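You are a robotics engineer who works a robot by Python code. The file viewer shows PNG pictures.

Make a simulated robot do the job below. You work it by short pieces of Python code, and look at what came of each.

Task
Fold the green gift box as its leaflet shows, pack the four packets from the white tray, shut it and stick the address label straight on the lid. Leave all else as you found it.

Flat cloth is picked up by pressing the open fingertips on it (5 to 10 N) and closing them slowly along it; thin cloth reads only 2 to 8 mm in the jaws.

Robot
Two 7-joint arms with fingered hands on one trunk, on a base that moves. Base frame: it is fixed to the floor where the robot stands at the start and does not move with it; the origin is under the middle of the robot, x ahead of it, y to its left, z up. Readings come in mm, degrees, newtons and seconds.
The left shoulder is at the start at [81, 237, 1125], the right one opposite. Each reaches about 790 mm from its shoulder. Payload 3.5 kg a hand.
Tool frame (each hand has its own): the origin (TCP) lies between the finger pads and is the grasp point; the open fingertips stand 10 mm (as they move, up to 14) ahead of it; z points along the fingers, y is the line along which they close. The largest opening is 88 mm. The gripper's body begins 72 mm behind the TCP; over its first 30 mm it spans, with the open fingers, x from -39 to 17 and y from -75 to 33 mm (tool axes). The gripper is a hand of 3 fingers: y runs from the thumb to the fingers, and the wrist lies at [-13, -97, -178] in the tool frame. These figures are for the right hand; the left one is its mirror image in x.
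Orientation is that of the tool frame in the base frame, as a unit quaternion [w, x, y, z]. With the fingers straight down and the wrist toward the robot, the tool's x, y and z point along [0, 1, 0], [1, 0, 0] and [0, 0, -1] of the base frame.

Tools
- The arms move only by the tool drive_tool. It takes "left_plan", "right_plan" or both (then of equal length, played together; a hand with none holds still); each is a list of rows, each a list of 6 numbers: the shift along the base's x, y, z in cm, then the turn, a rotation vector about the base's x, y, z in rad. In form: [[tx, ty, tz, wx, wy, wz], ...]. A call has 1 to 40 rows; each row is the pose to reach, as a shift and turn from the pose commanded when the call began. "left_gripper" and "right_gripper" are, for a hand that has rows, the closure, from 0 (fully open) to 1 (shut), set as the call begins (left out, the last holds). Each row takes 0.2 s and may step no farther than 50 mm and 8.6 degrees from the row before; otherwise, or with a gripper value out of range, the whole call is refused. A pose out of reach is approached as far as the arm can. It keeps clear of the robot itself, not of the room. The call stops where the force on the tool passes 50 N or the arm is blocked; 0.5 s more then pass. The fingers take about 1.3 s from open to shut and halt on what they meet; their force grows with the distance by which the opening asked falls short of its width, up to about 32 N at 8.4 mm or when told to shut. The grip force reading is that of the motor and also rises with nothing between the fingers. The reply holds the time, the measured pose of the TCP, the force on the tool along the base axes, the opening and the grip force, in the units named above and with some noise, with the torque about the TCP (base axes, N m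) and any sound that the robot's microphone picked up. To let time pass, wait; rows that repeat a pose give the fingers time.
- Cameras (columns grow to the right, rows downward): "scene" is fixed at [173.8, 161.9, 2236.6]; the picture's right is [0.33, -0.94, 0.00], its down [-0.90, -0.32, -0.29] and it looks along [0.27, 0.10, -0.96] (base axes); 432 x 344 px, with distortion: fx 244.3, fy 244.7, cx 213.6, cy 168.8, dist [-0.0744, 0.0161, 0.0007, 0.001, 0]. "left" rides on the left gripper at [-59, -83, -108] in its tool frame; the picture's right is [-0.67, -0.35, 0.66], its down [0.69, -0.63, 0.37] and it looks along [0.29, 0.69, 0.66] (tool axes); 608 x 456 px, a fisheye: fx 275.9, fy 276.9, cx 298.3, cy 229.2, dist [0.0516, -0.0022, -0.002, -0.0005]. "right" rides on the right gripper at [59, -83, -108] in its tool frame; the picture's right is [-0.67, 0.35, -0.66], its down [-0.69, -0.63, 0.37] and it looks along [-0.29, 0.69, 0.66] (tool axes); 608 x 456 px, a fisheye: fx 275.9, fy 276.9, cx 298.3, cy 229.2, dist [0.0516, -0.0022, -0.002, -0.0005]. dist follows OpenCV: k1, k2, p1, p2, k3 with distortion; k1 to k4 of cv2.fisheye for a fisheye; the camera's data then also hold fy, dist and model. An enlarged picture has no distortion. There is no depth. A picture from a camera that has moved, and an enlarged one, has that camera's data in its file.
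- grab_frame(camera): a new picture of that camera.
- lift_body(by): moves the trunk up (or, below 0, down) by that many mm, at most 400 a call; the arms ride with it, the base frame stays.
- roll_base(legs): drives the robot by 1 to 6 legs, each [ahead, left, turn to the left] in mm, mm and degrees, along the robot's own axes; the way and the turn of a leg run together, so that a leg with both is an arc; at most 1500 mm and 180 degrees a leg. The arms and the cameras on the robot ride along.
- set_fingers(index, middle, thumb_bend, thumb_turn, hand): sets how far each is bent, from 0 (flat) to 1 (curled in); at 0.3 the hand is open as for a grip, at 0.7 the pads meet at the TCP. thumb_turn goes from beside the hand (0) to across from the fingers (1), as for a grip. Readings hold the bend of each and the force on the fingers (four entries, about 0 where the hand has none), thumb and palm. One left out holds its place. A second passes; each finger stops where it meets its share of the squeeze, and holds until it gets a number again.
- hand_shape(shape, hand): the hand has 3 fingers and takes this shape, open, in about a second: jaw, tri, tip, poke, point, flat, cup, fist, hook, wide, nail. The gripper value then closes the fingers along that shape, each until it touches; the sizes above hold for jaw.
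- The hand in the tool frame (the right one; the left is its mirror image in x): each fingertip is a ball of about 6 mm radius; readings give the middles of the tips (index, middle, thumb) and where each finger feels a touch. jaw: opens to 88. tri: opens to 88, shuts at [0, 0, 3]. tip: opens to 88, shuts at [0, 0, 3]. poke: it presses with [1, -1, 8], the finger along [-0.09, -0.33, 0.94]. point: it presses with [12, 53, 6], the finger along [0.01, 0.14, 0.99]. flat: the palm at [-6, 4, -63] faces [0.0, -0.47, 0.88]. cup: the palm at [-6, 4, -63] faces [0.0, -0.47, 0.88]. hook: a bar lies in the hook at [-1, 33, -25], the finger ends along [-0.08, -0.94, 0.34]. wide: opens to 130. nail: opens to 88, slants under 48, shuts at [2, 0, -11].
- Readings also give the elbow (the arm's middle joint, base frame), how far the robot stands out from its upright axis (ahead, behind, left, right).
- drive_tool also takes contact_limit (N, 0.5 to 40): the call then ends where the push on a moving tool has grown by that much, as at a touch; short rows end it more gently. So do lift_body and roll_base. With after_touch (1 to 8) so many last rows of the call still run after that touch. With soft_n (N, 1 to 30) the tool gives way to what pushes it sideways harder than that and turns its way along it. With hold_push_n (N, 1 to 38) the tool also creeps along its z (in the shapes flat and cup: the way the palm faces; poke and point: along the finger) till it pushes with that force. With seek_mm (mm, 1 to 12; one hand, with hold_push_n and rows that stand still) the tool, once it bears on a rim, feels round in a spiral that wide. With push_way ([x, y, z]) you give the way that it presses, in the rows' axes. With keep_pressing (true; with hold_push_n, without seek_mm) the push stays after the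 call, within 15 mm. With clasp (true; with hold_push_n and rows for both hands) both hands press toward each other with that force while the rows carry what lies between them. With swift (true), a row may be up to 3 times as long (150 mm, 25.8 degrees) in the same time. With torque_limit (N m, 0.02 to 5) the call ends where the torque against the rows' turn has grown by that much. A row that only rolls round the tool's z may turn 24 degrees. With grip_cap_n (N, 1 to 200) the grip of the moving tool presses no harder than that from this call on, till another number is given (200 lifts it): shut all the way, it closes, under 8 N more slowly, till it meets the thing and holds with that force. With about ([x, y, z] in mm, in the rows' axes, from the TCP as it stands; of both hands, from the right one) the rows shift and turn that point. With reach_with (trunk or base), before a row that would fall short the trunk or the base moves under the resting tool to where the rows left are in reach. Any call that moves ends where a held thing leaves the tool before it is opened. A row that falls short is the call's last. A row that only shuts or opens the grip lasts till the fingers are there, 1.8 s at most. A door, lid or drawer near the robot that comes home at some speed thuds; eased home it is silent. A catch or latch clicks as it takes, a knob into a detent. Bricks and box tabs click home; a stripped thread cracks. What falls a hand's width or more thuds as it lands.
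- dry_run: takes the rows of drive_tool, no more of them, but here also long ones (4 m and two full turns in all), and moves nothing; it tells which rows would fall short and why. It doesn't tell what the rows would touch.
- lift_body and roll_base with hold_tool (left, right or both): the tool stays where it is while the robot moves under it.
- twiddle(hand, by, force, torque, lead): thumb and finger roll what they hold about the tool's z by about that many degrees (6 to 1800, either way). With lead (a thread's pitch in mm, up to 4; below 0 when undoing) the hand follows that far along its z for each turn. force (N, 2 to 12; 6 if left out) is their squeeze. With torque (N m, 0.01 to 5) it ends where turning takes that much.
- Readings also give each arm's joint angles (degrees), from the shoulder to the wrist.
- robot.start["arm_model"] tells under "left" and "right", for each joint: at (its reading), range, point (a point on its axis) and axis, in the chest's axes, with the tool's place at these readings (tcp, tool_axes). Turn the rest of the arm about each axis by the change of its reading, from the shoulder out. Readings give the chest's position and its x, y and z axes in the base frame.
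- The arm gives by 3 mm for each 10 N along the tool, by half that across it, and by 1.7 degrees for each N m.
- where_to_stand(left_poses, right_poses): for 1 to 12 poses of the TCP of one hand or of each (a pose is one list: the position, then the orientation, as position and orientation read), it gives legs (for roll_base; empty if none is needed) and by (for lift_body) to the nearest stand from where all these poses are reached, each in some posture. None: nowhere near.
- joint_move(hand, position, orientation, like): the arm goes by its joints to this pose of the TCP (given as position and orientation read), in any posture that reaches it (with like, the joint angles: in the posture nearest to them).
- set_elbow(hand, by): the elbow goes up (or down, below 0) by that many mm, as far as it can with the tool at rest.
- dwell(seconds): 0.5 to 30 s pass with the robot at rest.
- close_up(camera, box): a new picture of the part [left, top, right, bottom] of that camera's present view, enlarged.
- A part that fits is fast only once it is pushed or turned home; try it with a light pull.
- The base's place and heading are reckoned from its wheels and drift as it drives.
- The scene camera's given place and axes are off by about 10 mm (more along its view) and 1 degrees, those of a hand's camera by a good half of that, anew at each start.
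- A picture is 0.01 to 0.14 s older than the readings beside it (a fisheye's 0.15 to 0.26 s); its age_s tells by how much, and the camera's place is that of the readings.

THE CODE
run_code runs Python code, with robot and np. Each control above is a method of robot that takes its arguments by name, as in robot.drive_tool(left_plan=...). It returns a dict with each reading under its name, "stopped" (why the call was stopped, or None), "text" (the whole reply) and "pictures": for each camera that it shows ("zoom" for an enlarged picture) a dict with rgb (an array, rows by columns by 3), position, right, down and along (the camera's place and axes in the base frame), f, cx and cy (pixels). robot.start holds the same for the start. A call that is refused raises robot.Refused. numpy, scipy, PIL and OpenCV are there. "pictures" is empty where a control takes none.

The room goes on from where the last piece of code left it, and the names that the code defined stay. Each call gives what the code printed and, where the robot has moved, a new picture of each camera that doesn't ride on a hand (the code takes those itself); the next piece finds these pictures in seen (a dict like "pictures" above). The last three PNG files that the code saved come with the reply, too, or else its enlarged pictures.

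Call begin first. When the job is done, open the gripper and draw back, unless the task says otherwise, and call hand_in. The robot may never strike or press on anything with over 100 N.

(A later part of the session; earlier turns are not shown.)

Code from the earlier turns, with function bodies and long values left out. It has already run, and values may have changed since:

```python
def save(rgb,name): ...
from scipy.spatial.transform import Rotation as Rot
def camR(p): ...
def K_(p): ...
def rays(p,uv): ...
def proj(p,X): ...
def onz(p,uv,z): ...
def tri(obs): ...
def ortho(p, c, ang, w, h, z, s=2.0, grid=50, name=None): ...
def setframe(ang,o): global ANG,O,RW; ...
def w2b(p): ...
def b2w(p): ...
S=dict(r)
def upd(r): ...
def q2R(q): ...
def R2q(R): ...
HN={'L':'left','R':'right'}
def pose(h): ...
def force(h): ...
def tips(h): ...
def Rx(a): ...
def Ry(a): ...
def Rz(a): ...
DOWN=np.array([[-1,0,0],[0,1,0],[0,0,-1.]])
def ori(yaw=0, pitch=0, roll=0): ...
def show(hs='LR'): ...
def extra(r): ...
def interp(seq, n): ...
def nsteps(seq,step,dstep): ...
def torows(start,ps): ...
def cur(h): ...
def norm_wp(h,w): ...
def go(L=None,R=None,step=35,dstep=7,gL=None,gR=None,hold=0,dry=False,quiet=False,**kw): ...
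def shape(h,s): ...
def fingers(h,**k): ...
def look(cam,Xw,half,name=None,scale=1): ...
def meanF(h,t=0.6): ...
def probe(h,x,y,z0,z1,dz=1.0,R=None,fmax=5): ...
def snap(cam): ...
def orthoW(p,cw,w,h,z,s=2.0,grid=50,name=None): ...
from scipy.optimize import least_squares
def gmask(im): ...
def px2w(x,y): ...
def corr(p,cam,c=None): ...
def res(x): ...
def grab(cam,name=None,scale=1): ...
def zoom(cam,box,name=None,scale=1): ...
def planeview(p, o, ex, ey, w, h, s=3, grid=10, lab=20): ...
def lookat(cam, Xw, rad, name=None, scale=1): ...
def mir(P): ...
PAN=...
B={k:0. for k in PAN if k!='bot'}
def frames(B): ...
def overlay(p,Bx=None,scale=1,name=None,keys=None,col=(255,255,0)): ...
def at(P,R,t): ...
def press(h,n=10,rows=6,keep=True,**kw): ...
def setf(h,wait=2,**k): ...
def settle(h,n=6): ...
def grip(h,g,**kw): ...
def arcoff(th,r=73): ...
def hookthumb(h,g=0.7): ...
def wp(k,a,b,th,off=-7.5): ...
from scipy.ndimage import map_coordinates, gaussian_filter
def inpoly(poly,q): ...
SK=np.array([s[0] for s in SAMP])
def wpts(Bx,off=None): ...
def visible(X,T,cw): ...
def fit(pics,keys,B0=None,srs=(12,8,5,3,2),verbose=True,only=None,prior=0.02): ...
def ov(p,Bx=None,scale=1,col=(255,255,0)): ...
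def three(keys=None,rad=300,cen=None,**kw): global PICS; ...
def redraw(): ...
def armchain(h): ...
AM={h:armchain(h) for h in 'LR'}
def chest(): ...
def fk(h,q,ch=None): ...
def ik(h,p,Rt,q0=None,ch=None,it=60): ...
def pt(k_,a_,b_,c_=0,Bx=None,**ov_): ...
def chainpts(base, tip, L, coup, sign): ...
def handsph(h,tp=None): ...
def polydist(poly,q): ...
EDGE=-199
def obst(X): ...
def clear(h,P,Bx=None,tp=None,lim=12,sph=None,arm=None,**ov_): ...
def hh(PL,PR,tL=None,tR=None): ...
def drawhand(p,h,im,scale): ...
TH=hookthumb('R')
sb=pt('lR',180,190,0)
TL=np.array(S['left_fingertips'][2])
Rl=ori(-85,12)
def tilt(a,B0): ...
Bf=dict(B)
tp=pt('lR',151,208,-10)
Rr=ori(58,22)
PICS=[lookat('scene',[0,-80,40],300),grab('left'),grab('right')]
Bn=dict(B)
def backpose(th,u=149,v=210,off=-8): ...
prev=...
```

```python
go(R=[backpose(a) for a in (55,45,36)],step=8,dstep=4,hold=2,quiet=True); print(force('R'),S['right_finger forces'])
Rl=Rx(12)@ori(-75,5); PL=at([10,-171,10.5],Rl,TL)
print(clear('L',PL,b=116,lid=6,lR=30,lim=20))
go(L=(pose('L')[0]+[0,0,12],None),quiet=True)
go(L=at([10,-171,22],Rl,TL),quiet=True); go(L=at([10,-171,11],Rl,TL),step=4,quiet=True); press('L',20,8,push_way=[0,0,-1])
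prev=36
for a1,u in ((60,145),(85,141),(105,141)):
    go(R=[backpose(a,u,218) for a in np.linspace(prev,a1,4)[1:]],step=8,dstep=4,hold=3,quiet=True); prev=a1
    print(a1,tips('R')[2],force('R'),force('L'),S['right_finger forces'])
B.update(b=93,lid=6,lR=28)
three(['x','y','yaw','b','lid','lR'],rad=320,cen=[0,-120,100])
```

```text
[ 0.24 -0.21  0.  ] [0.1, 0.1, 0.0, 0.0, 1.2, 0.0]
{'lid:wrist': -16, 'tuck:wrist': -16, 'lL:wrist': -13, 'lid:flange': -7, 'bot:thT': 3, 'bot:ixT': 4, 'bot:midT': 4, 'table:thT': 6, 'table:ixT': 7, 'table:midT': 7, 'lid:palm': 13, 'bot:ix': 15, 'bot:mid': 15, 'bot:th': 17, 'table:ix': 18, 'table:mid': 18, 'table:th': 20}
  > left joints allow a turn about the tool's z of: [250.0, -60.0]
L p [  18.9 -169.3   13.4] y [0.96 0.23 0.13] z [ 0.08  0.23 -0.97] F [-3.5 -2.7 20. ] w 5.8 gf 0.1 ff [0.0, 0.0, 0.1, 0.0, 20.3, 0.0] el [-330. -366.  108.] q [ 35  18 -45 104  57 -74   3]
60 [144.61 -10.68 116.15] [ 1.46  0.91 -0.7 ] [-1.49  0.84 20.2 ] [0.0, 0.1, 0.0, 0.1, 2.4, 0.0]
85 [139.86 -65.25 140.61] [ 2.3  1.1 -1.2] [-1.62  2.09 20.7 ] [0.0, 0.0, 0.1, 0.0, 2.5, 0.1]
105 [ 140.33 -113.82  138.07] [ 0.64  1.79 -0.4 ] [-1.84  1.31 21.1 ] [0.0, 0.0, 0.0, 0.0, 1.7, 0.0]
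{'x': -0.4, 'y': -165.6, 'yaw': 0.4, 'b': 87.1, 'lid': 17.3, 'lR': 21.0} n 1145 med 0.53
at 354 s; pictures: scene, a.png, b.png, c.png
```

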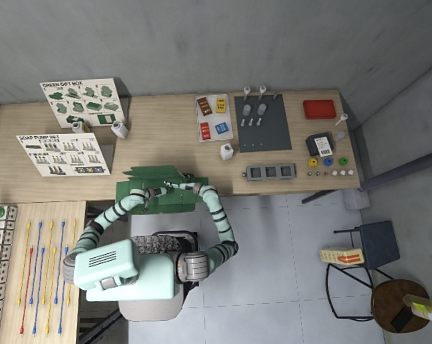

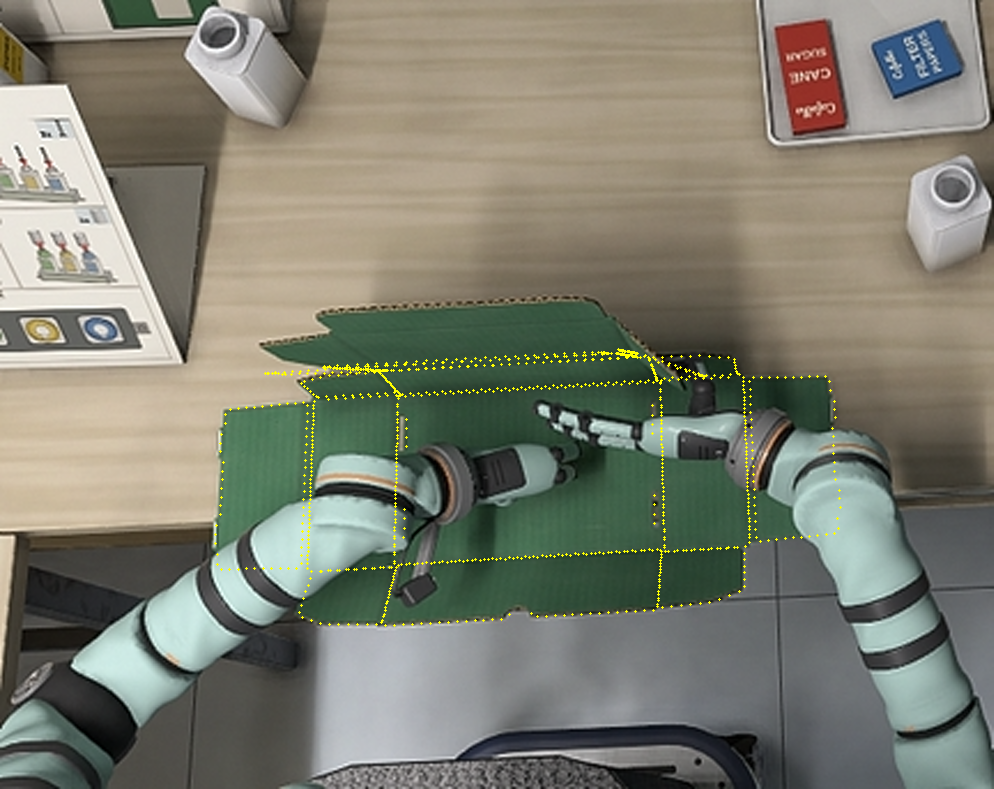

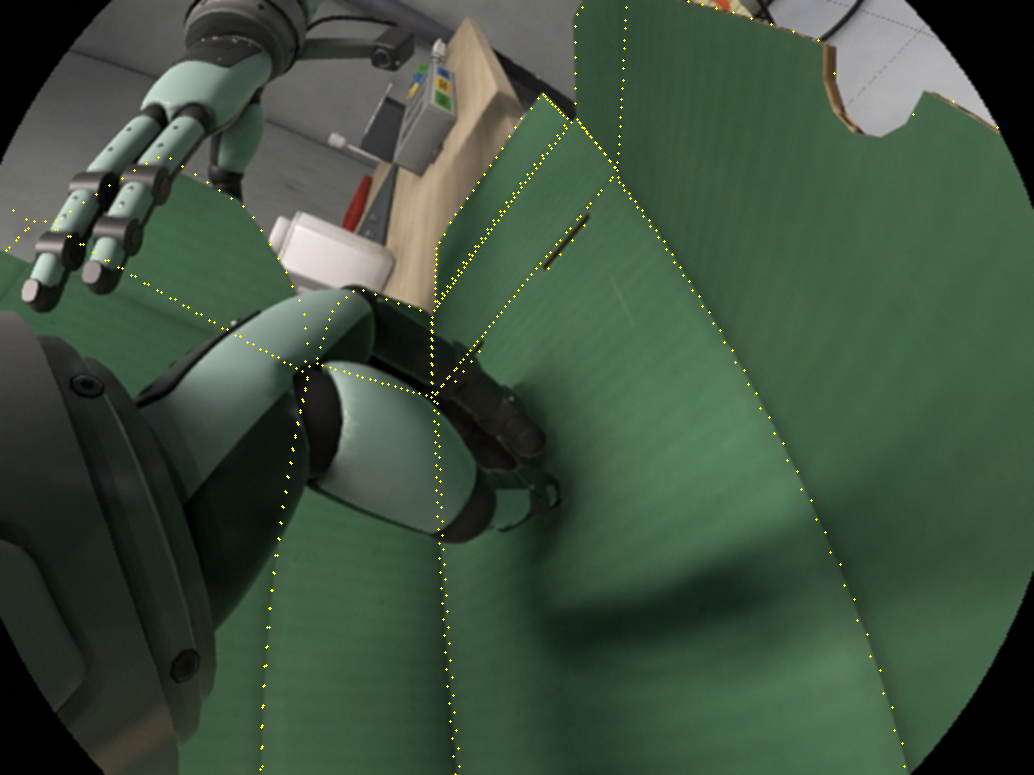

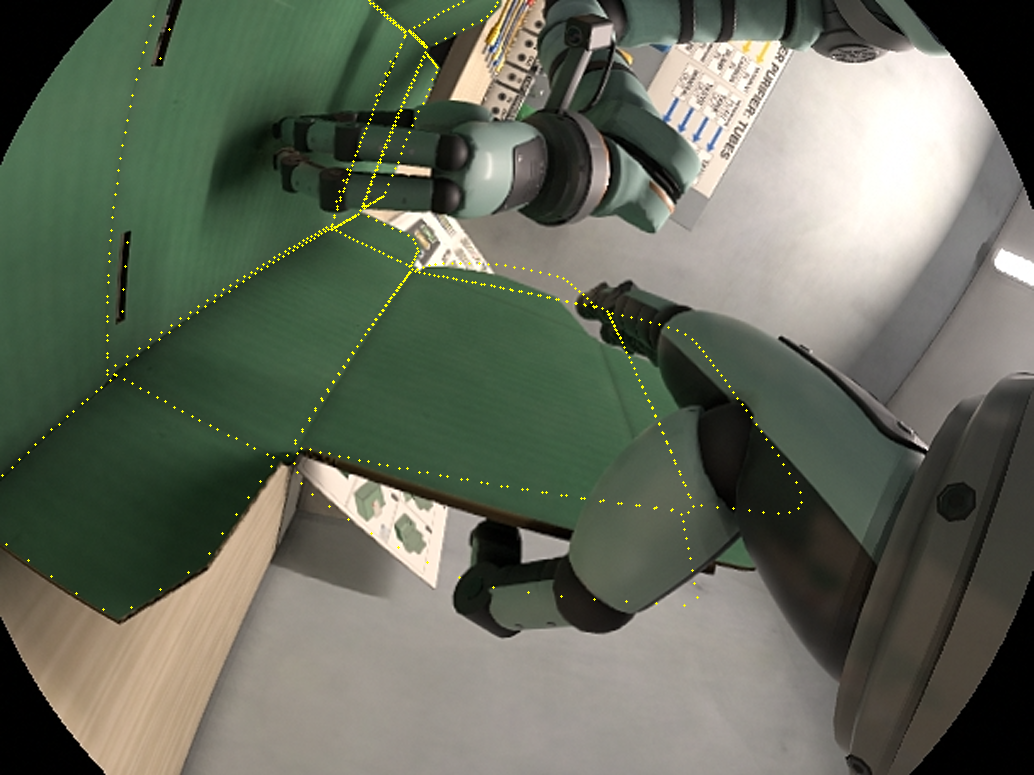

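```python
B.update(lid=6,lR=42); B.update(fit(PICS,['b','lid','lR','lL','tuck']))
go(R=[backpose(a,141,218) for a in (95,85,75)]+[backpose(62,150,218)],step=8,dstep=4,hold=2,quiet=True); print(force('R'),S['right_finger forces'])
go(R=backpose(62,195,218),step=12,quiet=True)
B.update(b=64,lid=0,lR=20,lL=0,tuck=0)
three(['x','y','yaw','b','lid','lR','lL','tuck'],rad=320,cen=[0,-100,100],srs=(20,12,8,5,3,2))
```

```text
{'b': 88.0, 'lid': 6.3, 'lR': 44.1, 'lL': 0.0, 'tuck': -0.5} n 1187 med 0.51
[0.61 0.94 0.7 ] [0.0, 0.0, 0.0, 0.0, 0.1, 0.1]
{'x': -2.1, 'y': -165.1, 'yaw': 0.5, 'b': 49.3, 'lid': 14.3, 'lR': 22.2, 'lL': -295.0, 'tuck': -73.6} n 772 med 0.49
at 359 s; pictures: scene, a.png, b.png, c.png
```

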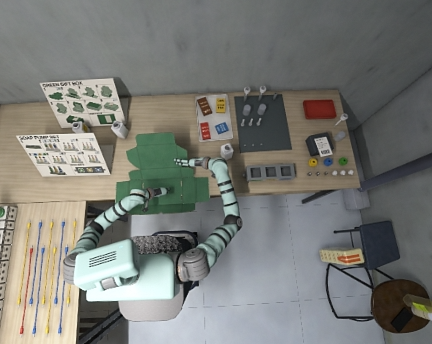

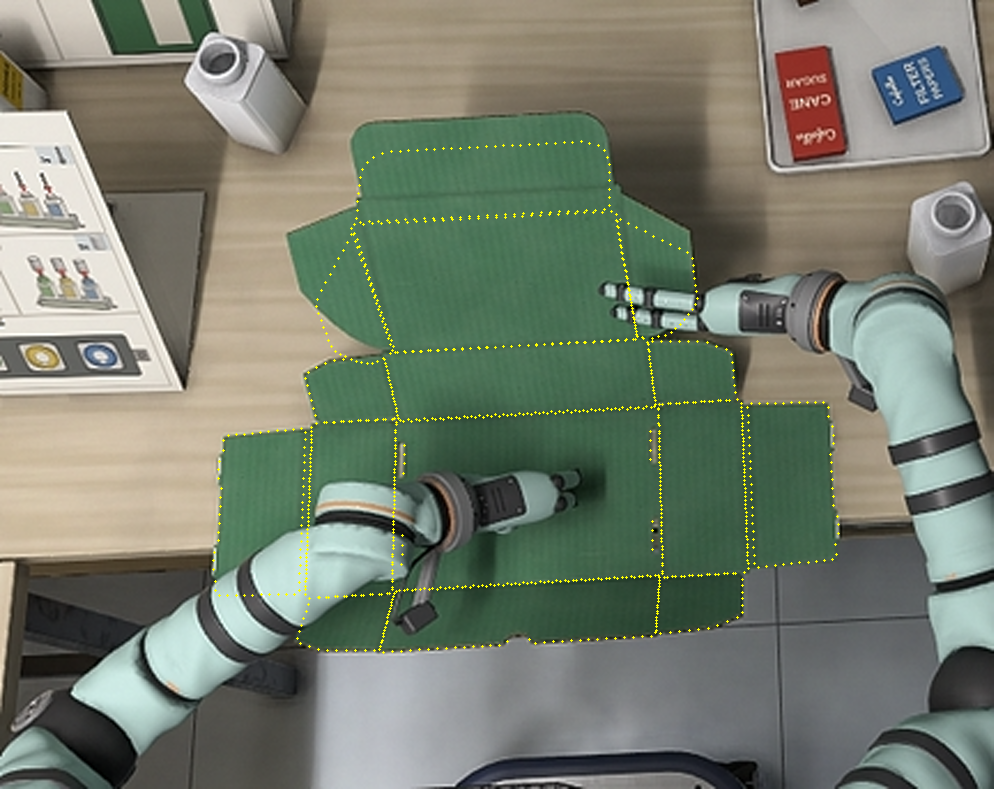

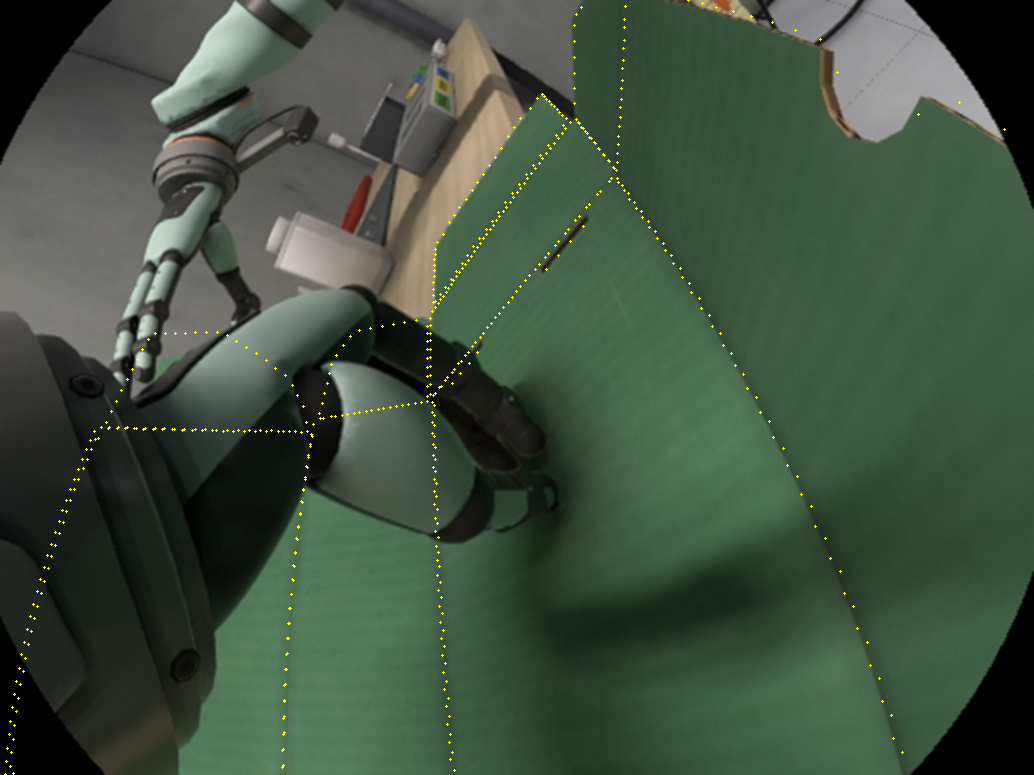

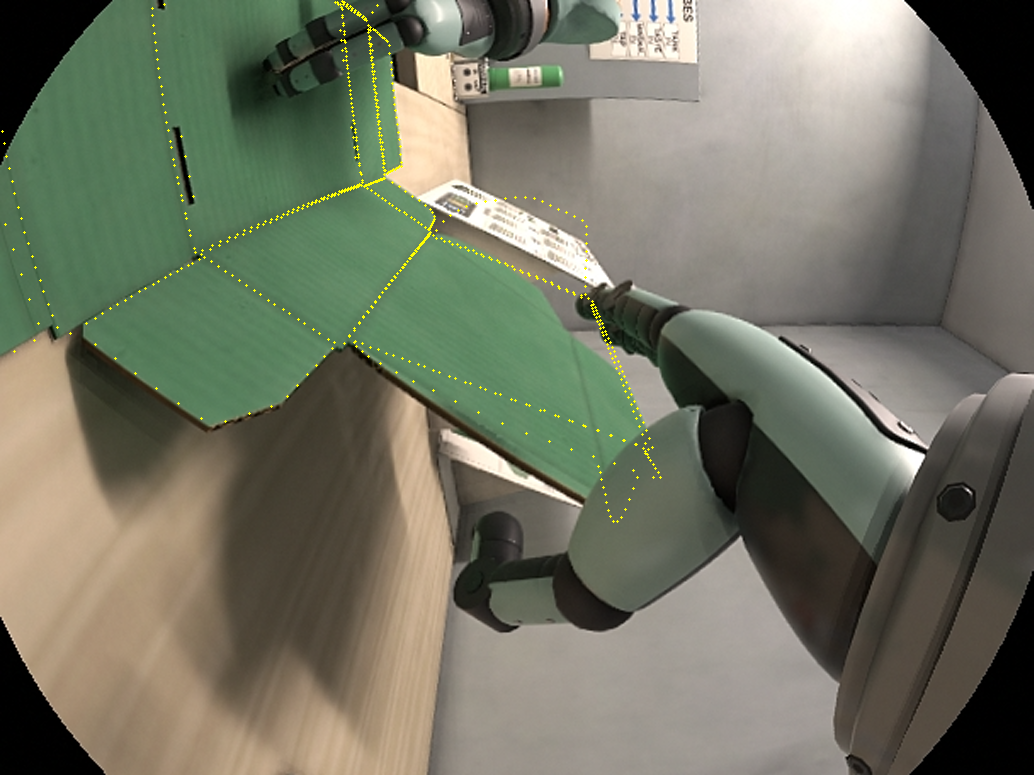

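```python
def desc(k):
    o=[k]
    for n,v in PAN.items():
        if v[0] in o: o.append(n)
    return o
def prep(p):
    if '_pre' not in p:
        lg=np.log(p['rgb'].astype(np.float32)+8); p['_pre']=(gaussian_filter(lg[...,1]-lg[...,0],1.0),gaussian_filter(lg[...,1],1.0))
    return p['_pre']
def score(pics,Bx,only):
    X,D,N,T=wpts(Bx); m=np.isin(SK,only); tot=0
    for p in pics:
        g,I=prep(p); cw=b2w(p['position']); vis=visible(X,T,cw)&m; Xb=w2b(X[vis]); 
        if not len(Xb): continue
        ok=((Xb-p['position'])@p['along'])>0.35*np.linalg.norm(Xb-p['position'],axis=1)
        uv=proj(p,Xb); t=proj(p,w2b(X[vis]+D[vis]))-uv; t/=np.linalg.norm(t,axis=1,keepdims=True)+1e-9; n=np.c_[-t[:,1],t[:,0]]
        H,W=g.shape; ok&=(uv[:,0]>3)&(uv[:,0]<W-4)&(uv[:,1]>3)&(uv[:,1]<H-4)
        w=np.maximum(2.0,2.0*p['f']/np.linalg.norm(X[vis]-cw,axis=1))[:,None]
        s=lambda im,o: map_coordinates(im,[(uv+n*o*w)[:,1],(uv+n*o*w)[:,0]],order=1,mode='nearest')
        ga,gb=s(g,1),s(g,-1); sc=np.minimum(abs(ga-gb)+0.6*abs(s(I,1)-s(I,-1)),0.3)*(np.maximum(ga,gb)>0.28)
        tot+=(sc[ok]-0.02).sum()
    return tot
def scan(pics,k,lo,hi,st=2,own=False):
    A=np.arange(lo,hi+0.01,st); only=([k] if own else desc(k)) if k in PAN else list(PAN)
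    s=np.array([score(pics,{**B,k:a},only) for a in A]); B[k]=float(A[s.argmax()]); print(' scan',k,B[k],round(s.max(),1),'med',round(np.median(s),1))
def meas(rng={},keys=(),rad=320,cen=None,pics=None,draw=True,xy=True):
    global PICS
    c=np.array([B['x'],B['y']+40,70]) if cen is None else cen
    PICS=pics or [lookat('scene',c,rad),grab('left'),grab('right')]
    for k,r_ in rng.items(): scan(PICS,k,*r_)
    ks=(['x','y','yaw'] if xy else [])+[k for k in list(rng)+list(keys) if k not in('x','y','yaw')]
    B.update(fit(PICS,ks,srs=(5,4,3,2),prior=0.15))
    if draw: redraw()
B.update(lid=0,lL=0,tuck=0,lR=20)
meas({'b':(35,70),'lid':(-20,20),'lR':(0,50)},['f','lL','tuck'],pics=PICS)
```

```text
scan b 49.0 49.6 med 15.7
 scan lid 2.0 30.9 med 4.7
 scan lR 30.0 10.6 med 4.0
{'x': -2.2, 'y': -164.9, 'yaw': 0.4, 'b': 49.0, 'lid': 0.7, 'lR': 27.1, 'f': 37.4, 'lL': 1.3, 'tuck': 0.8} n 861 med 0.47
at 359 s; pictures: a.png, b.png, c.png
```

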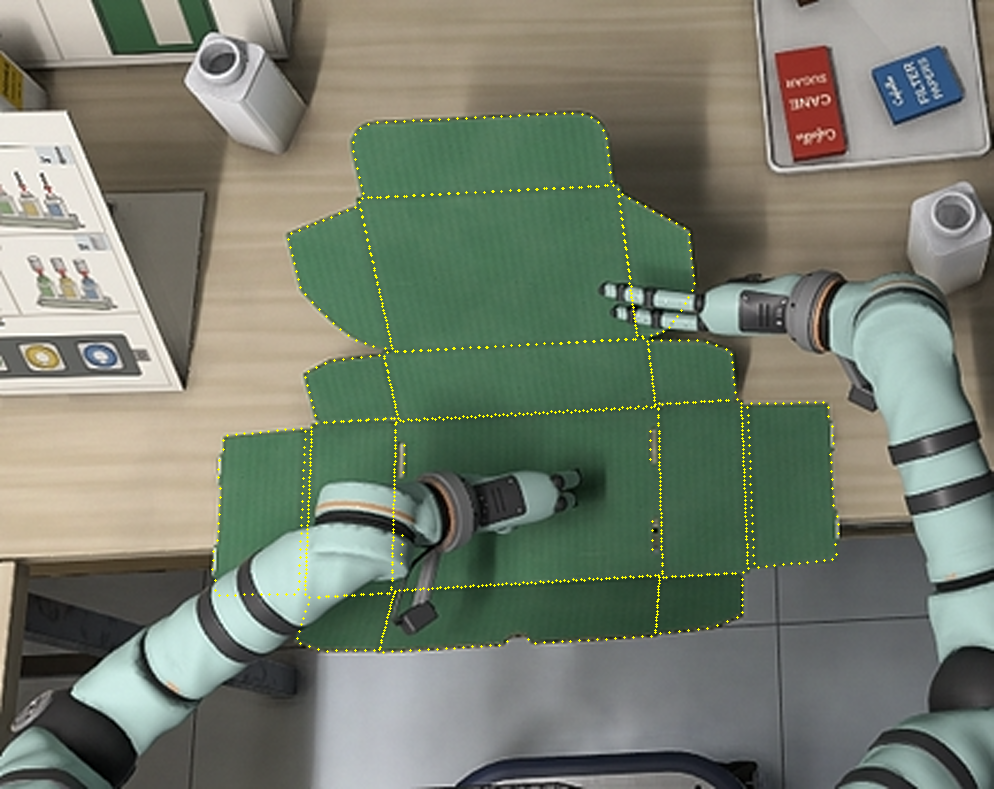

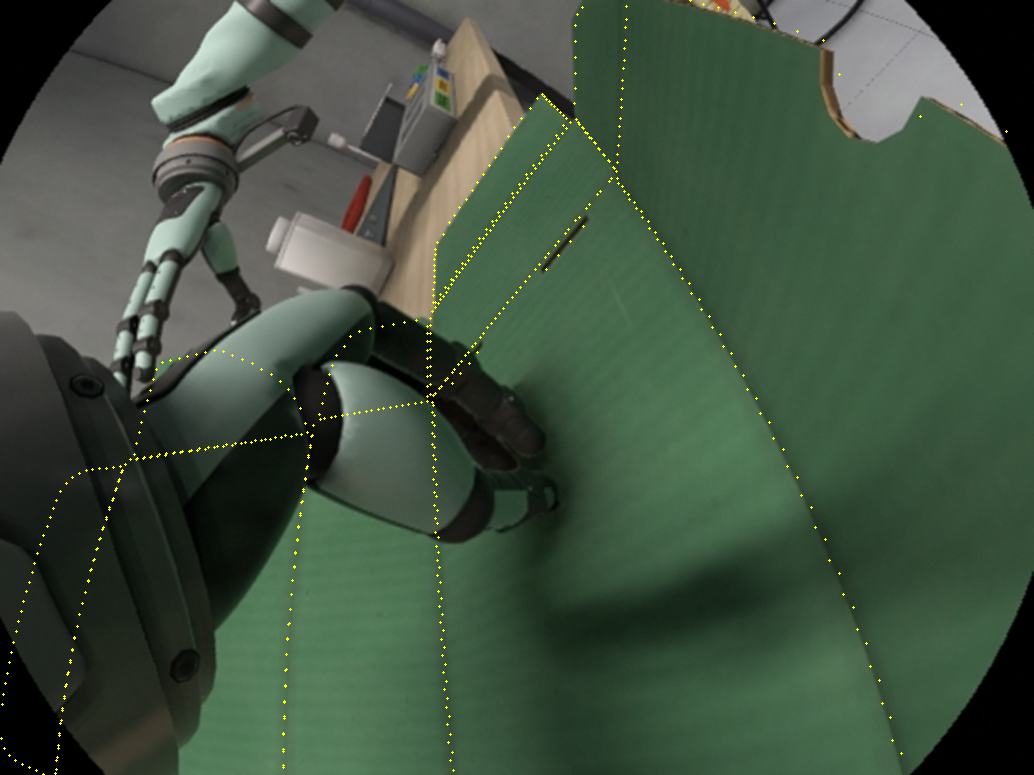

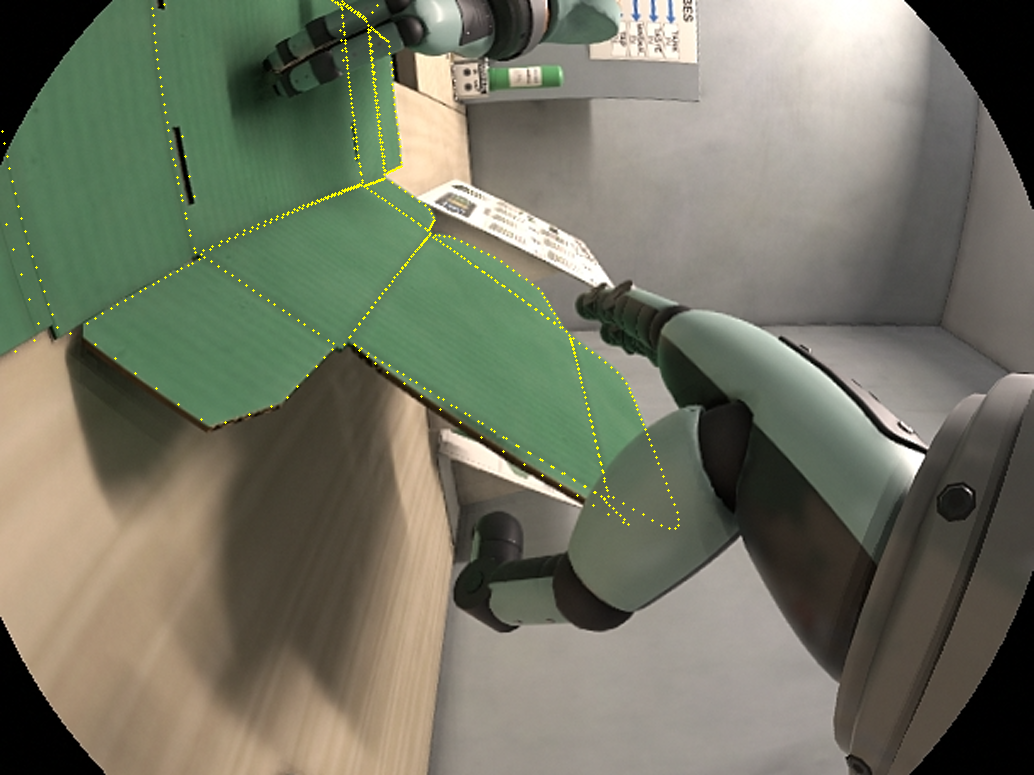

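```python
from scipy.optimize import minimize
def mindist(X,r,T,keys=None):
    D={k:polydist(PAN[k][3],(X-T[k][1])@T[k][0])-1.5-r for k in (keys or PAN)}
    for k,d in obst(X).items(): D[k]=d-r
    return D
def optori(h,t,P,R0,Bx,tp=None,want=12,wrot=0.02,other=None,near=16,extra_cost=None,starts=1):
    C,r,tag=handsph(h,tp); T=frames(Bx); t=np.array(t,float)
    wnt=np.clip((np.linalg.norm(C-t,axis=1)-near*0.5)*0.3,-1,want); wnt[np.linalg.norm(C-t,axis=1)<near*0.5]=-20
    sh=fk(h,S[HN[h]+'_joint angles'])[2][1]; W=np.array([-13 if h=='R' else 13,-97,-178.])
    def cost(x):
        R=Rot.from_rotvec(np.radians(x)).as_matrix()@R0; p=P-R@t; X=C@R.T+p
        d=np.min(list(mindist(X,r,T).values()),axis=0)
        if other is not None: d=np.minimum(d,(np.linalg.norm(X[:,None]-other[0][None],axis=2)-r[:,None]-other[1][None]).min(1)-5)
        v=np.maximum(0,wnt-d); w=p+R@W
        return v.max()**2+0.1*(v**2).sum()+wrot*(x@x)+0.05*max(0,np.linalg.norm(w-sh)-555)**2+(extra_cost(p,R) if extra_cost else 0)
    best=None
    for s in range(starts):
        x0=np.zeros(3) if s==0 else np.random.randn(3)*20
        so=minimize(cost,x0,method='Nelder-Mead',options=dict(initial_simplex=x0+np.vstack([np.zeros(3),np.eye(3)*12]),xatol=0.7,fatol=0.3,maxfev=160))
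        if best is None or so.fun<best.fun: best=so
    R=Rot.from_rotvec(np.radians(best.x)).as_matrix()@R0
    return (P-R@t,R),best.fun
def spheres(h,P=None,tp=None):
    C,r,_=handsph(h,tp); P=pose(h) if P is None else P; return C@P[1].T+P[0],r
def ypr(R):
    return Rot.from_matrix(R@DOWN.T).as_euler('ZYX',degrees=True)[[0,2,1]].round(0)
import time; t0=time.time()
MT=np.array(S['right_fingertips'][1]); IT=np.array(S['right_fingertips'][0])
Bq=dict(B); Bq['y']=-150
PLh=at(pt('iL',-215,20,9,Bx=Bq),ori(-60,5),TL); print('L',clear('L',PLh,Bx=Bq,b=150,lim=20),clear('L',PLh,Bx=Bq,b=110,lim=20))
R0=ori(95,28); q=None
for th in (49,70,90,110,130,150):
    Bx={**Bq,'b':th,'lid':0 if th<60 else 5}
    P,c_=optori('R',IT,pt('lid',88,185,-8,Bx=Bx),R0,Bx); R0=P[1]; q,e,er,J=ik('R',*P,q)
    print(th,ypr(R0),round(c_),q.round(0),round(e),round(er),clear('R',P,Bx=Bx,arm=J,lim=10))
print(time.time()-t0)
```

```text
L {'eBL:ix': -7, 'eBL:ixT': -3, 'iL:midT': 1, 'eBL:mid': 2, 'eBL:midT': 2, 'tL:midT': 3, 'iL:thT': 3, 'tL:ixT': 4, 'iL:ixT': 4, 'table:midT': 4, 'sL:ixT': 5, 'table:thT': 6, 'sL:midT': 7, 'table:ixT': 7, 'tL:mid': 12, 'iL:mid': 12, 'sL:mid': 13, 'tL:thT': 13, 'sL:ix': 14, 'tL:ix': 14, 'table:mid': 15, 'iL:ix': 16, 'table:ix': 17, 'sL:thT': 18, 'iL:th': 18} {'iL:midT': 1, 'tL:midT': 3, 'iL:thT': 3, 'eBL:mid': 4, 'tL:ixT': 4, 'iL:ixT': 4, 'table:midT': 4, 'sL:ixT': 5, 'table:thT': 6, 'sL:midT': 7, 'table:ixT': 7, 'tL:mid': 12, 'iL:mid': 12, 'sL:mid': 13, 'tL:thT': 13, 'sL:ix': 14, 'tL:ix': 14, 'table:mid': 15, 'eBL:ix': 16, 'iL:ix': 16, 'table:ix': 17, 'sL:thT': 18, 'iL:th': 18, 'eBL:midT': 20}
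49 [77. 31. 19.] 359 [  62.   25.  -28.   11.  150. -103.  -59.] 1 0 {'lid:ix': -6, 'lR:ix': -5, 'lid:ixT': -4, 'lR:ixT': -1, 'botR:wrist': 1, 'eBR:th': 2, 'eBR:thb': 2, 'botR:fore': 4, 'table:th': 6, 'table:thT': 6}
70 [74. 26. 41.] 23 [  63.   24.  -13.   10.  144. -123.  -25.] 15 4 {'botR:fore': -1, 'lid:ixT': 1, 'lid:ix': 2, 'lR:ix': 2, 'lR:ixT': 3}
90 [74. 26. 41.] 0 [  62.   23.    0.   10.  138. -133.  -19.] 35 9 {'botR:fore': 0, 'lid:ixT': 1, 'lid:ix': 4, 'lR:ix': 4, 'lR:ixT': 5}
110 [74. 26. 41.] 0 [  59.   22.    3.   10.  141. -140.  -16.] 51 14 {'lid:ixT': 1, 'lid:ix': 6, 'lR:ix': 6, 'lR:ixT': 7, 'botR:fore': 8, 'lid:mid': 9, 'lid:midT': 9, 'lR:mid': 9}
130 [74. 24. 39.] 0 [  57.   22.    3.   10.  141. -144.  -18.] 62 16 {'lid:ixT': 1, 'lid:midT': 4, 'lid:mid': 5, 'lR:mid': 5, 'lid:ix': 7, 'lR:midT': 7, 'lR:ix': 9, 'lR:ixT': 9}
150 [69. 16. 18.] 11 [  56.   23.    2.   10.  127. -132.  -41.] 87 24 {'lid:ixT': 1, 'lid:midT': 3, 'lid:mid': 6, 'lR:mid': 7, 'lR:midT': 7, 'lid:ix': 9}
1.5453157424926758
at 359 s; pictures: none, as the robot has not moved
```

```python
def ik(h,p,Rt,q0=None,ch=None,wq=0.15):
    q0=np.array(S[HN[h]+'_joint angles'] if q0 is None else q0,float); rg=AM[h][1]; ch=chest() if ch is None else ch
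    lo=rg[:,0]+1; hi=rg[:,1]-1; lo[3]=12
    def f(q):
        x,R,J,A=fk(h,q,ch); return np.r_[x-p,200*Rot.from_matrix(R@Rt.T).as_rotvec(),wq*0.1*(q-q0)]
    def jac(q):
        x,R,J,A=fk(h,q,ch); return np.vstack([np.cross(A,x-J).T*np.pi/180,200*A.T*np.pi/180,wq*0.1*np.eye(7)])
    q=least_squares(f,np.clip(q0,lo+.1,hi-.1),jac,bounds=(lo,hi),max_nfev=60).x
    x,R,J,A=fk(h,q,ch)
    return q,np.linalg.norm(p-x),np.degrees(Rot.from_matrix(Rt@R.T).magnitude()),J
Bq=dict(B)
for (uu,vv) in ((92,215),(92,240)):
  R0=ori(85,30,20); q=None
  for th in (49,70,90,110,130,150):
    Bx={**Bq,'b':th,'lid':0 if th<60 else 6}
    P,c_=optori('R',IT,pt('lid',uu,vv,-8,Bx=Bx),R0,Bx,starts=3 if th<50 else 1); R0=P[1]; q,e,er,J=ik('R',*P,q)
    print(th,ypr(R0),round(c_),q.round(0),round(e),round(er),J[5].round(0),J[3].round(0),clear('R',P,Bx=Bx,arm=J,lim=8))
```

```text
49 [67. 30. 51.] 101 [ 49.  31. -24.  39. 151. -98. -17.] 0 0 [322. -35. 113.] [ 308. -311.  189.] {'lid:ix': -1, 'lid:ixT': -1, 'lR:ix': -1, 'lR:ixT': -1}
70 [74. 32. 53.] 1 [ 42.  38. -25.  58. 155. -97.  -8.] 0 0 [326. -62. 137.] [ 348. -346.  177.] {'lid:ixT': 0, 'lid:ix': 2, 'lR:ix': 2, 'lR:ixT': 2}
90 [74. 32. 53.] 0 [ 32.  43. -22.  76. 153. -90.  -5.] 0 0 [ 326. -110.  145.] [ 380. -391.  163.] {'lid:ixT': 1, 'lid:ix': 4, 'lR:ix': 4, 'lR:ixT': 4}
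110 [74. 31. 52.] 0 [ 24.  46. -21.  88. 150. -87.  -5.] 0 0 [ 326. -153.  142.] [ 399. -431.  156.] {'lid:ixT': 1, 'lid:ix': 5, 'lid:mid': 5, 'lid:midT': 5, 'lR:ix': 5, 'lR:ixT': 5, 'lR:mid': 5, 'lR:midT': 6}
130 [75. 26. 40.] 4 [ 19.  47. -19.  94. 144. -89. -13.] 0 0 [ 325. -177.  143.] [ 408. -452.  154.] {'lid:ixT': 1, 'lid:midT': 3, 'lid:mid': 4, 'lR:mid': 4, 'lR:midT': 5, 'lR:ixT': 6, 'lid:ix': 7, 'lR:ix': 7}
150 [78. 23. 19.] 11 [ 13.  45. -15. 100. 129. -87. -28.] 0 0 [ 319. -207.  137.] [ 403. -482.  137.] {'lid:ixT': 1, 'lid:midT': 3, 'lid:mid': 5, 'lR:mid': 6, 'lR:midT': 6, 'lR:ixT': 7}
49 [81. 57. 63.] 87 [ 44.  27. -19.  40. 159. -92. -14.] 0 0 [307. -55.  72.] [ 296. -328.  162.] {'lid:ix': 0, 'lid:ixT': 0, 'lR:ix': 0, 'lR:ixT': 0}
70 [93. 60. 62.] 2 [ 37.  32. -19.  58. 163. -97.  -5.] 0 0 [316. -76. 101.] [ 330. -359.  151.] {'lid:ixT': 0, 'lid:ix': 3, 'lR:ix': 3, 'lR:ixT': 3}
90 [95. 58. 60.] 0 [ 29.  37. -18.  74. 162. -94.  -3.] 0 0 [ 319. -117.  112.] [ 358. -401.  139.] {'lid:ixT': 1, 'lid:ix': 3, 'lR:ix': 3, 'lR:ixT': 3, 'lid:mid': 6, 'lR:mid': 6}
110 [92. 48. 51.] 4 [ 24.  40. -17.  82. 160. -99.  -8.] 0 0 [ 325. -142.  122.] [ 376. -425.  138.] {'lid:ixT': 0, 'lid:ix': 5, 'lid:mid': 5, 'lR:ix': 5, 'lR:ixT': 5, 'lR:mid': 5, 'lid:midT': 6}
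130 [87. 35. 40.] 5 [  19.   43.  -15.   91.  151. -100.  -13.] 0 0 [ 327. -172.  134.] [ 392. -452.  138.] {'lid:ixT': 1, 'lid:mid': 4, 'lid:midT': 4, 'lR:mid': 4, 'lR:ixT': 6, 'lR:midT': 6, 'lid:ix': 7, 'lR:ix': 7}
150 [90. 27. 19.] 12 [  15.   40.  -12.   96.  138. -102.  -28.] 0 0 [ 319. -192.  133.] [ 386. -471.  125.] {'lid:ixT': 1, 'lid:midT': 3, 'lid:mid': 5, 'lR:ixT': 7, 'lR:mid': 7, 'lR:midT': 8}
at 359 s; pictures: none, as the robot has not moved
```

```python
go(L=[(pose('L')[0]+[0,0,60],None),([-200,-200,130],ori(-30))],R=([230,-130,150],ori(45,10)),quiet=True)
shape('R','jaw'); go(R=([290,-125,80],ori(80,0)),gR=0.93,quiet=True); settle('R')
print(clear('R',([290,-125,11],ori(80,0)),lim=40,arm=ik('R',np.array([290,-125,11.]),ori(80,0))[3]))
go(R=([290,-125,14],None),step=14,quiet=True); press('R',2.5,8,keep=False)
z0=pose('R')[0][2]
go(R=([243,-125,z0],None),step=4,hold_push_n=2,hold=1,quiet=True)
go(R=[([250,-125,60],None),([230,-150,130],ori(50,10))],quiet=True)
B['x']=-37
meas({'x':(-50,-10),'yaw':(-10,10,1),'y':(-175,-155,1)},['b','f'])
```

```text
R tips [[5.0, 9.3, 2.8], [-8.5, 8.0, 2.1], [0.3, -9.4, 2.0]] [0.68, 0.67, 0.67, 1.0] 6.9
{'table:ixT': 2, 'table:midT': 3, 'table:thT': 3, 'iR:ixT': 5, 'iR:midT': 7, 'iR:mid': 8, 'iR:ix': 9, 'table:mid': 11, 'table:ix': 12, 'table:th': 18, 'iR:thT': 23, 'iR:th': 33}
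  > right joints allow a turn about the tool's z of: [240.0, -190.0]
R p [ 289.3 -124.     9.6] y [-0.99  0.17  0.  ] z [-0.   -0.01 -1.  ] F [ 0.5 -1.2  4.2] w 7.3 gf 0.0 ff [0.0, 0.7, 0.0, 0.0, 3.4, 0.1] el [ 439. -410.  219.] q [ 31  59 -28  82 124 -86 -46]
 scan x -40.0 142.7 med 83.2
 scan yaw -1.0 154.2 med 90.1
 scan y -157.0 217.3 med 153.6
{'x': -42.1, 'y': -161.0, 'yaw': -0.8, 'b': 46.1, 'f': 39.7} n 1463 med 0.68
at 376 s; pictures: scene, a.png, b.png, c.png
```

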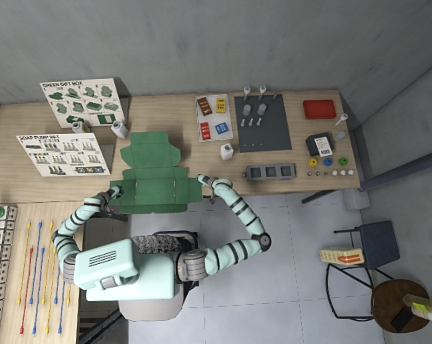

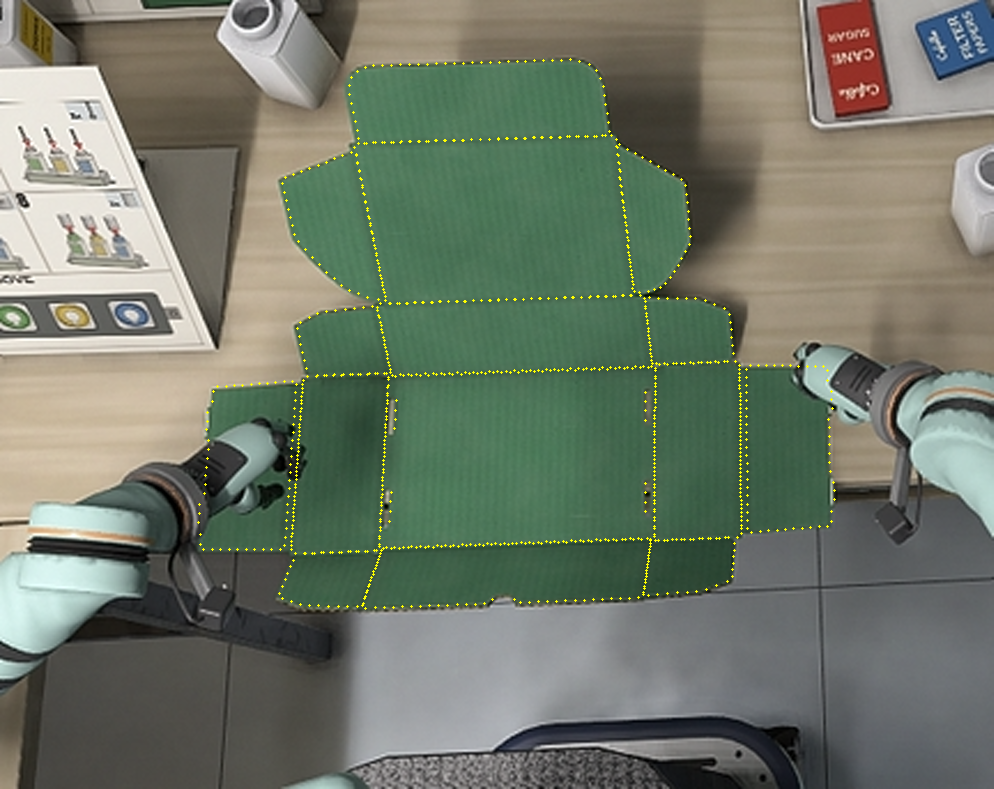

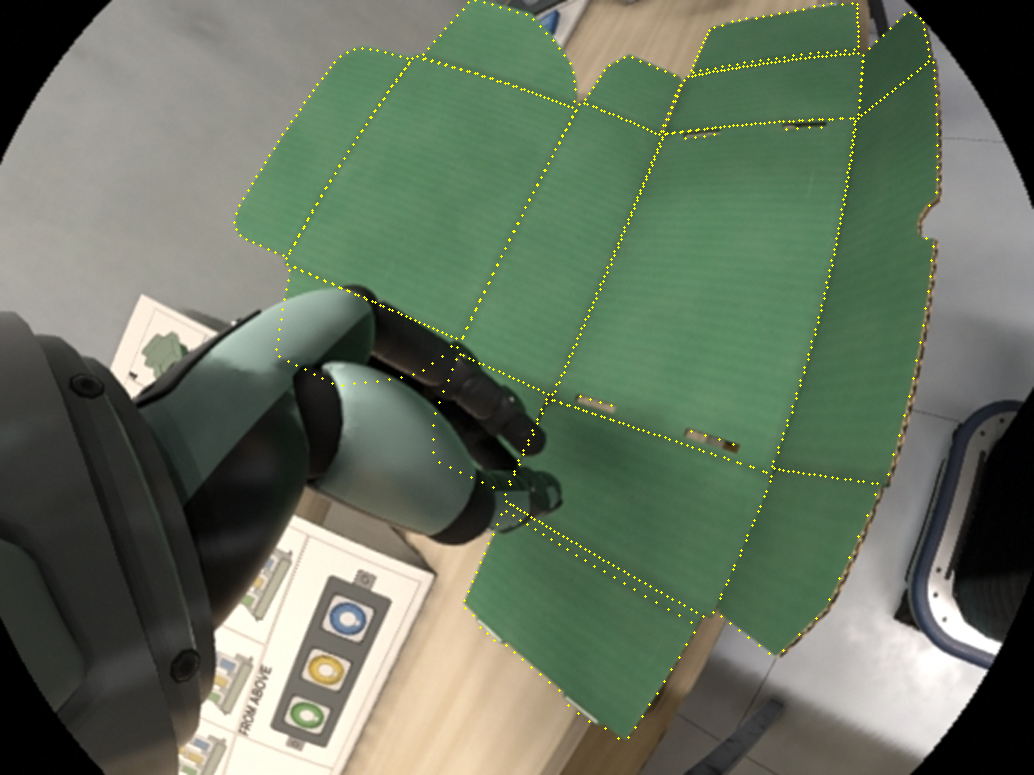

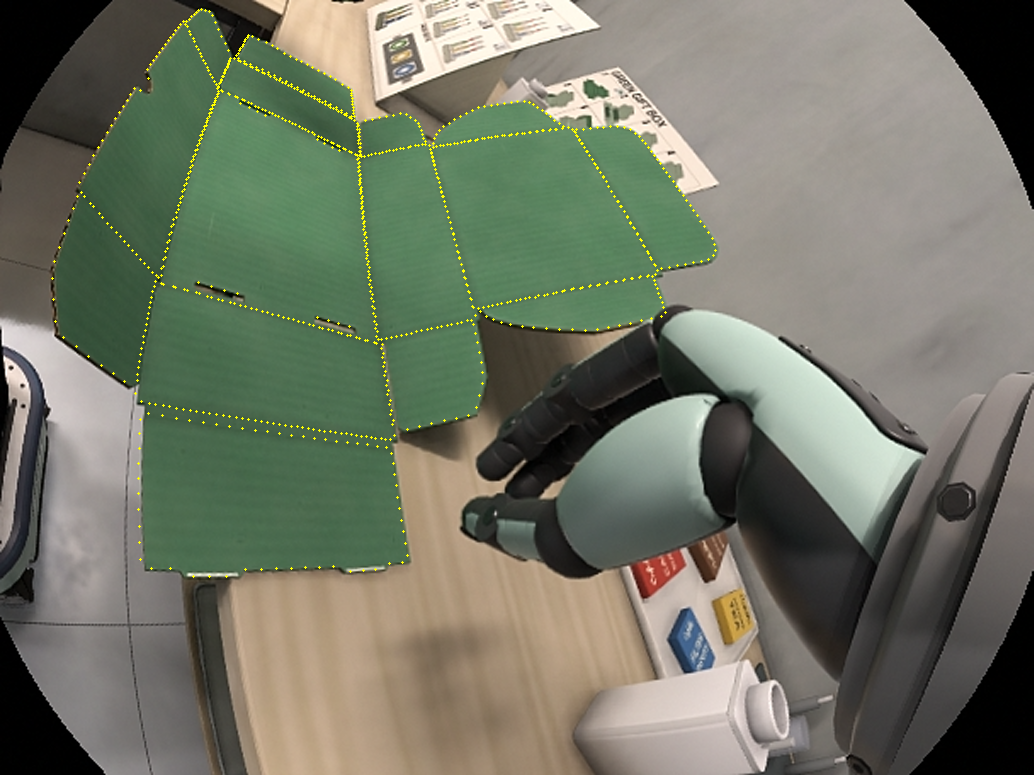

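```python
shape('R','jaw'); grip('R',0.0); setf('R',index=0,middle=0)
IT=np.array(S['right_fingertips'][0])
grip('L',0.3)
Rl=ori(-8,0,0); Rl=Ry(-10)@Rl
PLh=(pt('iL',-226,22,10),Rl); print([clear('L',PLh,b=a,lid=5,lim=25) for a in (130,150)])
go(L=[(PLh[0]+[0,0,50],Rl),(PLh[0]+[0,0,5],Rl)],step=20,quiet=True); press('L',28,10,push_way=[0,0,-1]); print(tips('L'))
R0=ori(70,30,50); q=None; PATH=[]
for th in (46,60,75,90,110,130,150):
    Bx={**B,'b':th,'lid':0 if th<60 else 5}
    P,c_=optori('R',IT,pt('lid',88,212,-10 if th<50 else -8,Bx=Bx),R0,Bx,wrot=0.03); R0=P[1]; q,e,er,J=ik('R',*P,q); PATH.append((th,P))
    print(th,ypr(R0),round(c_),q.round(0),round(e),round(er),J[5].round(0),clear('R',P,Bx=Bx,arm=J,lim=8))
P0=PATH[0][1]; d=P0[1]@np.array([0,0.84,0.54]); nrm=pt('lid',0,200,-1)-pt('lid',0,200,0)
for s in (30,60,100):
    P=(P0[0]-d*s+nrm*4,P0[1]); q,e,er,J=ik('R',*P); print(s,round(e),J[5].round(0),clear('R',P,arm=J,lim=30))
```

```text
R tips [[5.0, 48.3, 3.5], [-10.1, 50.2, 3.8], [0.5, -50.7, 0.8]] [0.31, 0.3, 0.35, 0.97] 81.4
[[10.4, 80.5, -19.4], [-10.0, 89.2, -16.3], [-0.1, -48.9, 0.8]] [0.0, 0.0, 0.32, 1.0]
L tips [[-5.2, 36.7, 2.7], [9.1, 35.2, 3.5], [0.4, -38.0, 1.6]] [0.42, 0.43, 0.42, 0.99] 60.7
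[{'iL:midT': -2, 'iL:thT': 0, 'table:midT': 1, 'iL:ixT': 2, 'table:thT': 3, 'table:ixT': 5, 'iL:mid': 10, 'table:mid': 13, 'lL:cam': 14, 'tL:ixT': 14, 'iL:ix': 14, 'iL:th': 15, 'table:ix': 17, 'table:th': 18, 'sL:ixT': 19, 'tL:ix': 22, 'eBL:ix': 23, 'eBL:ixT': 23}, {'iL:midT': -2, 'iL:thT': 0, 'table:midT': 1, 'iL:ixT': 2, 'table:thT': 3, 'table:ixT': 5, 'iL:mid': 10, 'table:mid': 13, 'tL:ixT': 14, 'iL:ix': 14, 'iL:th': 15, 'table:ix': 17, 'table:th': 18, 'sL:ixT': 19, 'eBL:ixT': 22, 'tL:ix': 22}]
  > left joints allow a turn about the tool's z of: [270.0, -90.0]
L p [-270.2 -137.2   12.8] y [0.14 0.99 0.03] z [ 0.17  0.01 -0.98] F [-1.1  0.  24.7] w 61.5 gf 0.1 ff [0.0, 14.9, 0.1, 0.0, 10.7, 0.0] el [-449. -480.  111.] q [ 11  37 -12 116  57 -83  49]
[[-259.65 -101.58   12.21]
 [-273.66 -101.04    8.92]
 [-274.79 -173.2     8.66]]
46 [72. 46. 67.] 31 [ 41.  21. -14.  45. 145. -88.  -8.] 0 0 [272. -64.  64.] {'lid:ix': 3, 'lid:ixT': 3, 'lR:ix': 3, 'lR:ixT': 3}
60 [83. 50. 68.] 2 [ 39.  25. -15.  52. 151. -94.  -0.] 0 0 [278. -68.  83.] {'lid:ixT': 1, 'lid:ix': 3, 'lR:ix': 4, 'lR:ixT': 4}
75 [85. 50. 68.] 0 [ 34.  28. -16.  65. 150. -93.   4.] 0 0 [280. -90.  98.] {'lid:ixT': 1, 'lid:ix': 4, 'lR:ix': 5, 'lR:ixT': 5}
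90 [86. 47. 64.] 1 [ 30.  30. -16.  73. 150. -93.   4.] 0 0 [ 282. -110.  107.] {'lid:ixT': 1, 'lid:ix': 6, 'lR:ix': 6, 'lR:ixT': 6, 'lid:mid': 7, 'lR:mid': 7}
110 [82. 35. 56.] 5 [ 28.  34. -18.  81. 147. -97.   3.] 0 0 [ 285. -127.  127.] {'lid:ixT': 1, 'lid:mid': 5, 'lR:mid': 5, 'lid:midT': 6, 'lid:ix': 8}
130 [81. 28. 43.] 7 [ 23.  35. -16.  89. 139. -98.  -5.] 0 0 [ 283. -153.  132.] {'lid:ixT': 1, 'lid:mid': 4, 'lid:midT': 4, 'lR:mid': 5}
150 [73. 15. 19.] 24 [ 14.  35. -13. 107. 114. -94.  -9.] 0 0 [ 265. -209.  165.] {'lid:ixT': 2, 'lid:midT': 3, 'lid:mid': 6}
30 0 [298. -76.  58.] {'lR:ixT': 3, 'lid:ixT': 4, 'lR:ix': 9, 'table:wrist': 16, 'lid:ix': 17, 'table:flange': 17, 'table:fore': 18, 'eBR:thb': 20, 'lid:midT': 20, 'lR:midT': 20, 'eBR:palm': 21, 'lid:mid': 22, 'lR:mid': 22, 'iR:flange': 22, 'eBR:th': 24, 'sR:thT': 25, 'eBR:mid': 26, 'eBR:thT': 28, 'table:thT': 28, 'sR:th': 29}
60 0 [324. -91.  55.] {'lR:ixT': 7, 'lR:ix': 13, 'table:wrist': 13, 'table:flange': 14, 'table:fore': 15, 'sR:thT': 22, 'eBR:mid': 23, 'lR:midT': 23, 'tR:thT': 23, 'iR:flange': 25, 'iR:thT': 25, 'table:thT': 25, 'lR:mid': 26, 'eBR:palm': 27, 'sR:th': 27, 'tR:th': 27, 'iR:th': 27, 'lid:midT': 28, 'lid:ixT': 29, 'table:palm': 30, 'table:th': 30}
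100 0 [ 358. -111.   52.] {'table:wrist': 9, 'table:flange': 10, 'table:fore': 12, 'iR:thT': 19, 'eBR:mid': 20, 'eBR:midT': 20, 'table:thT': 22, 'iR:th': 23, 'lR:ixT': 26, 'table:palm': 26, 'table:th': 26, 'eBR:ixT': 27, 'tR:thT': 27}
at 388 s; pictures: scene
```

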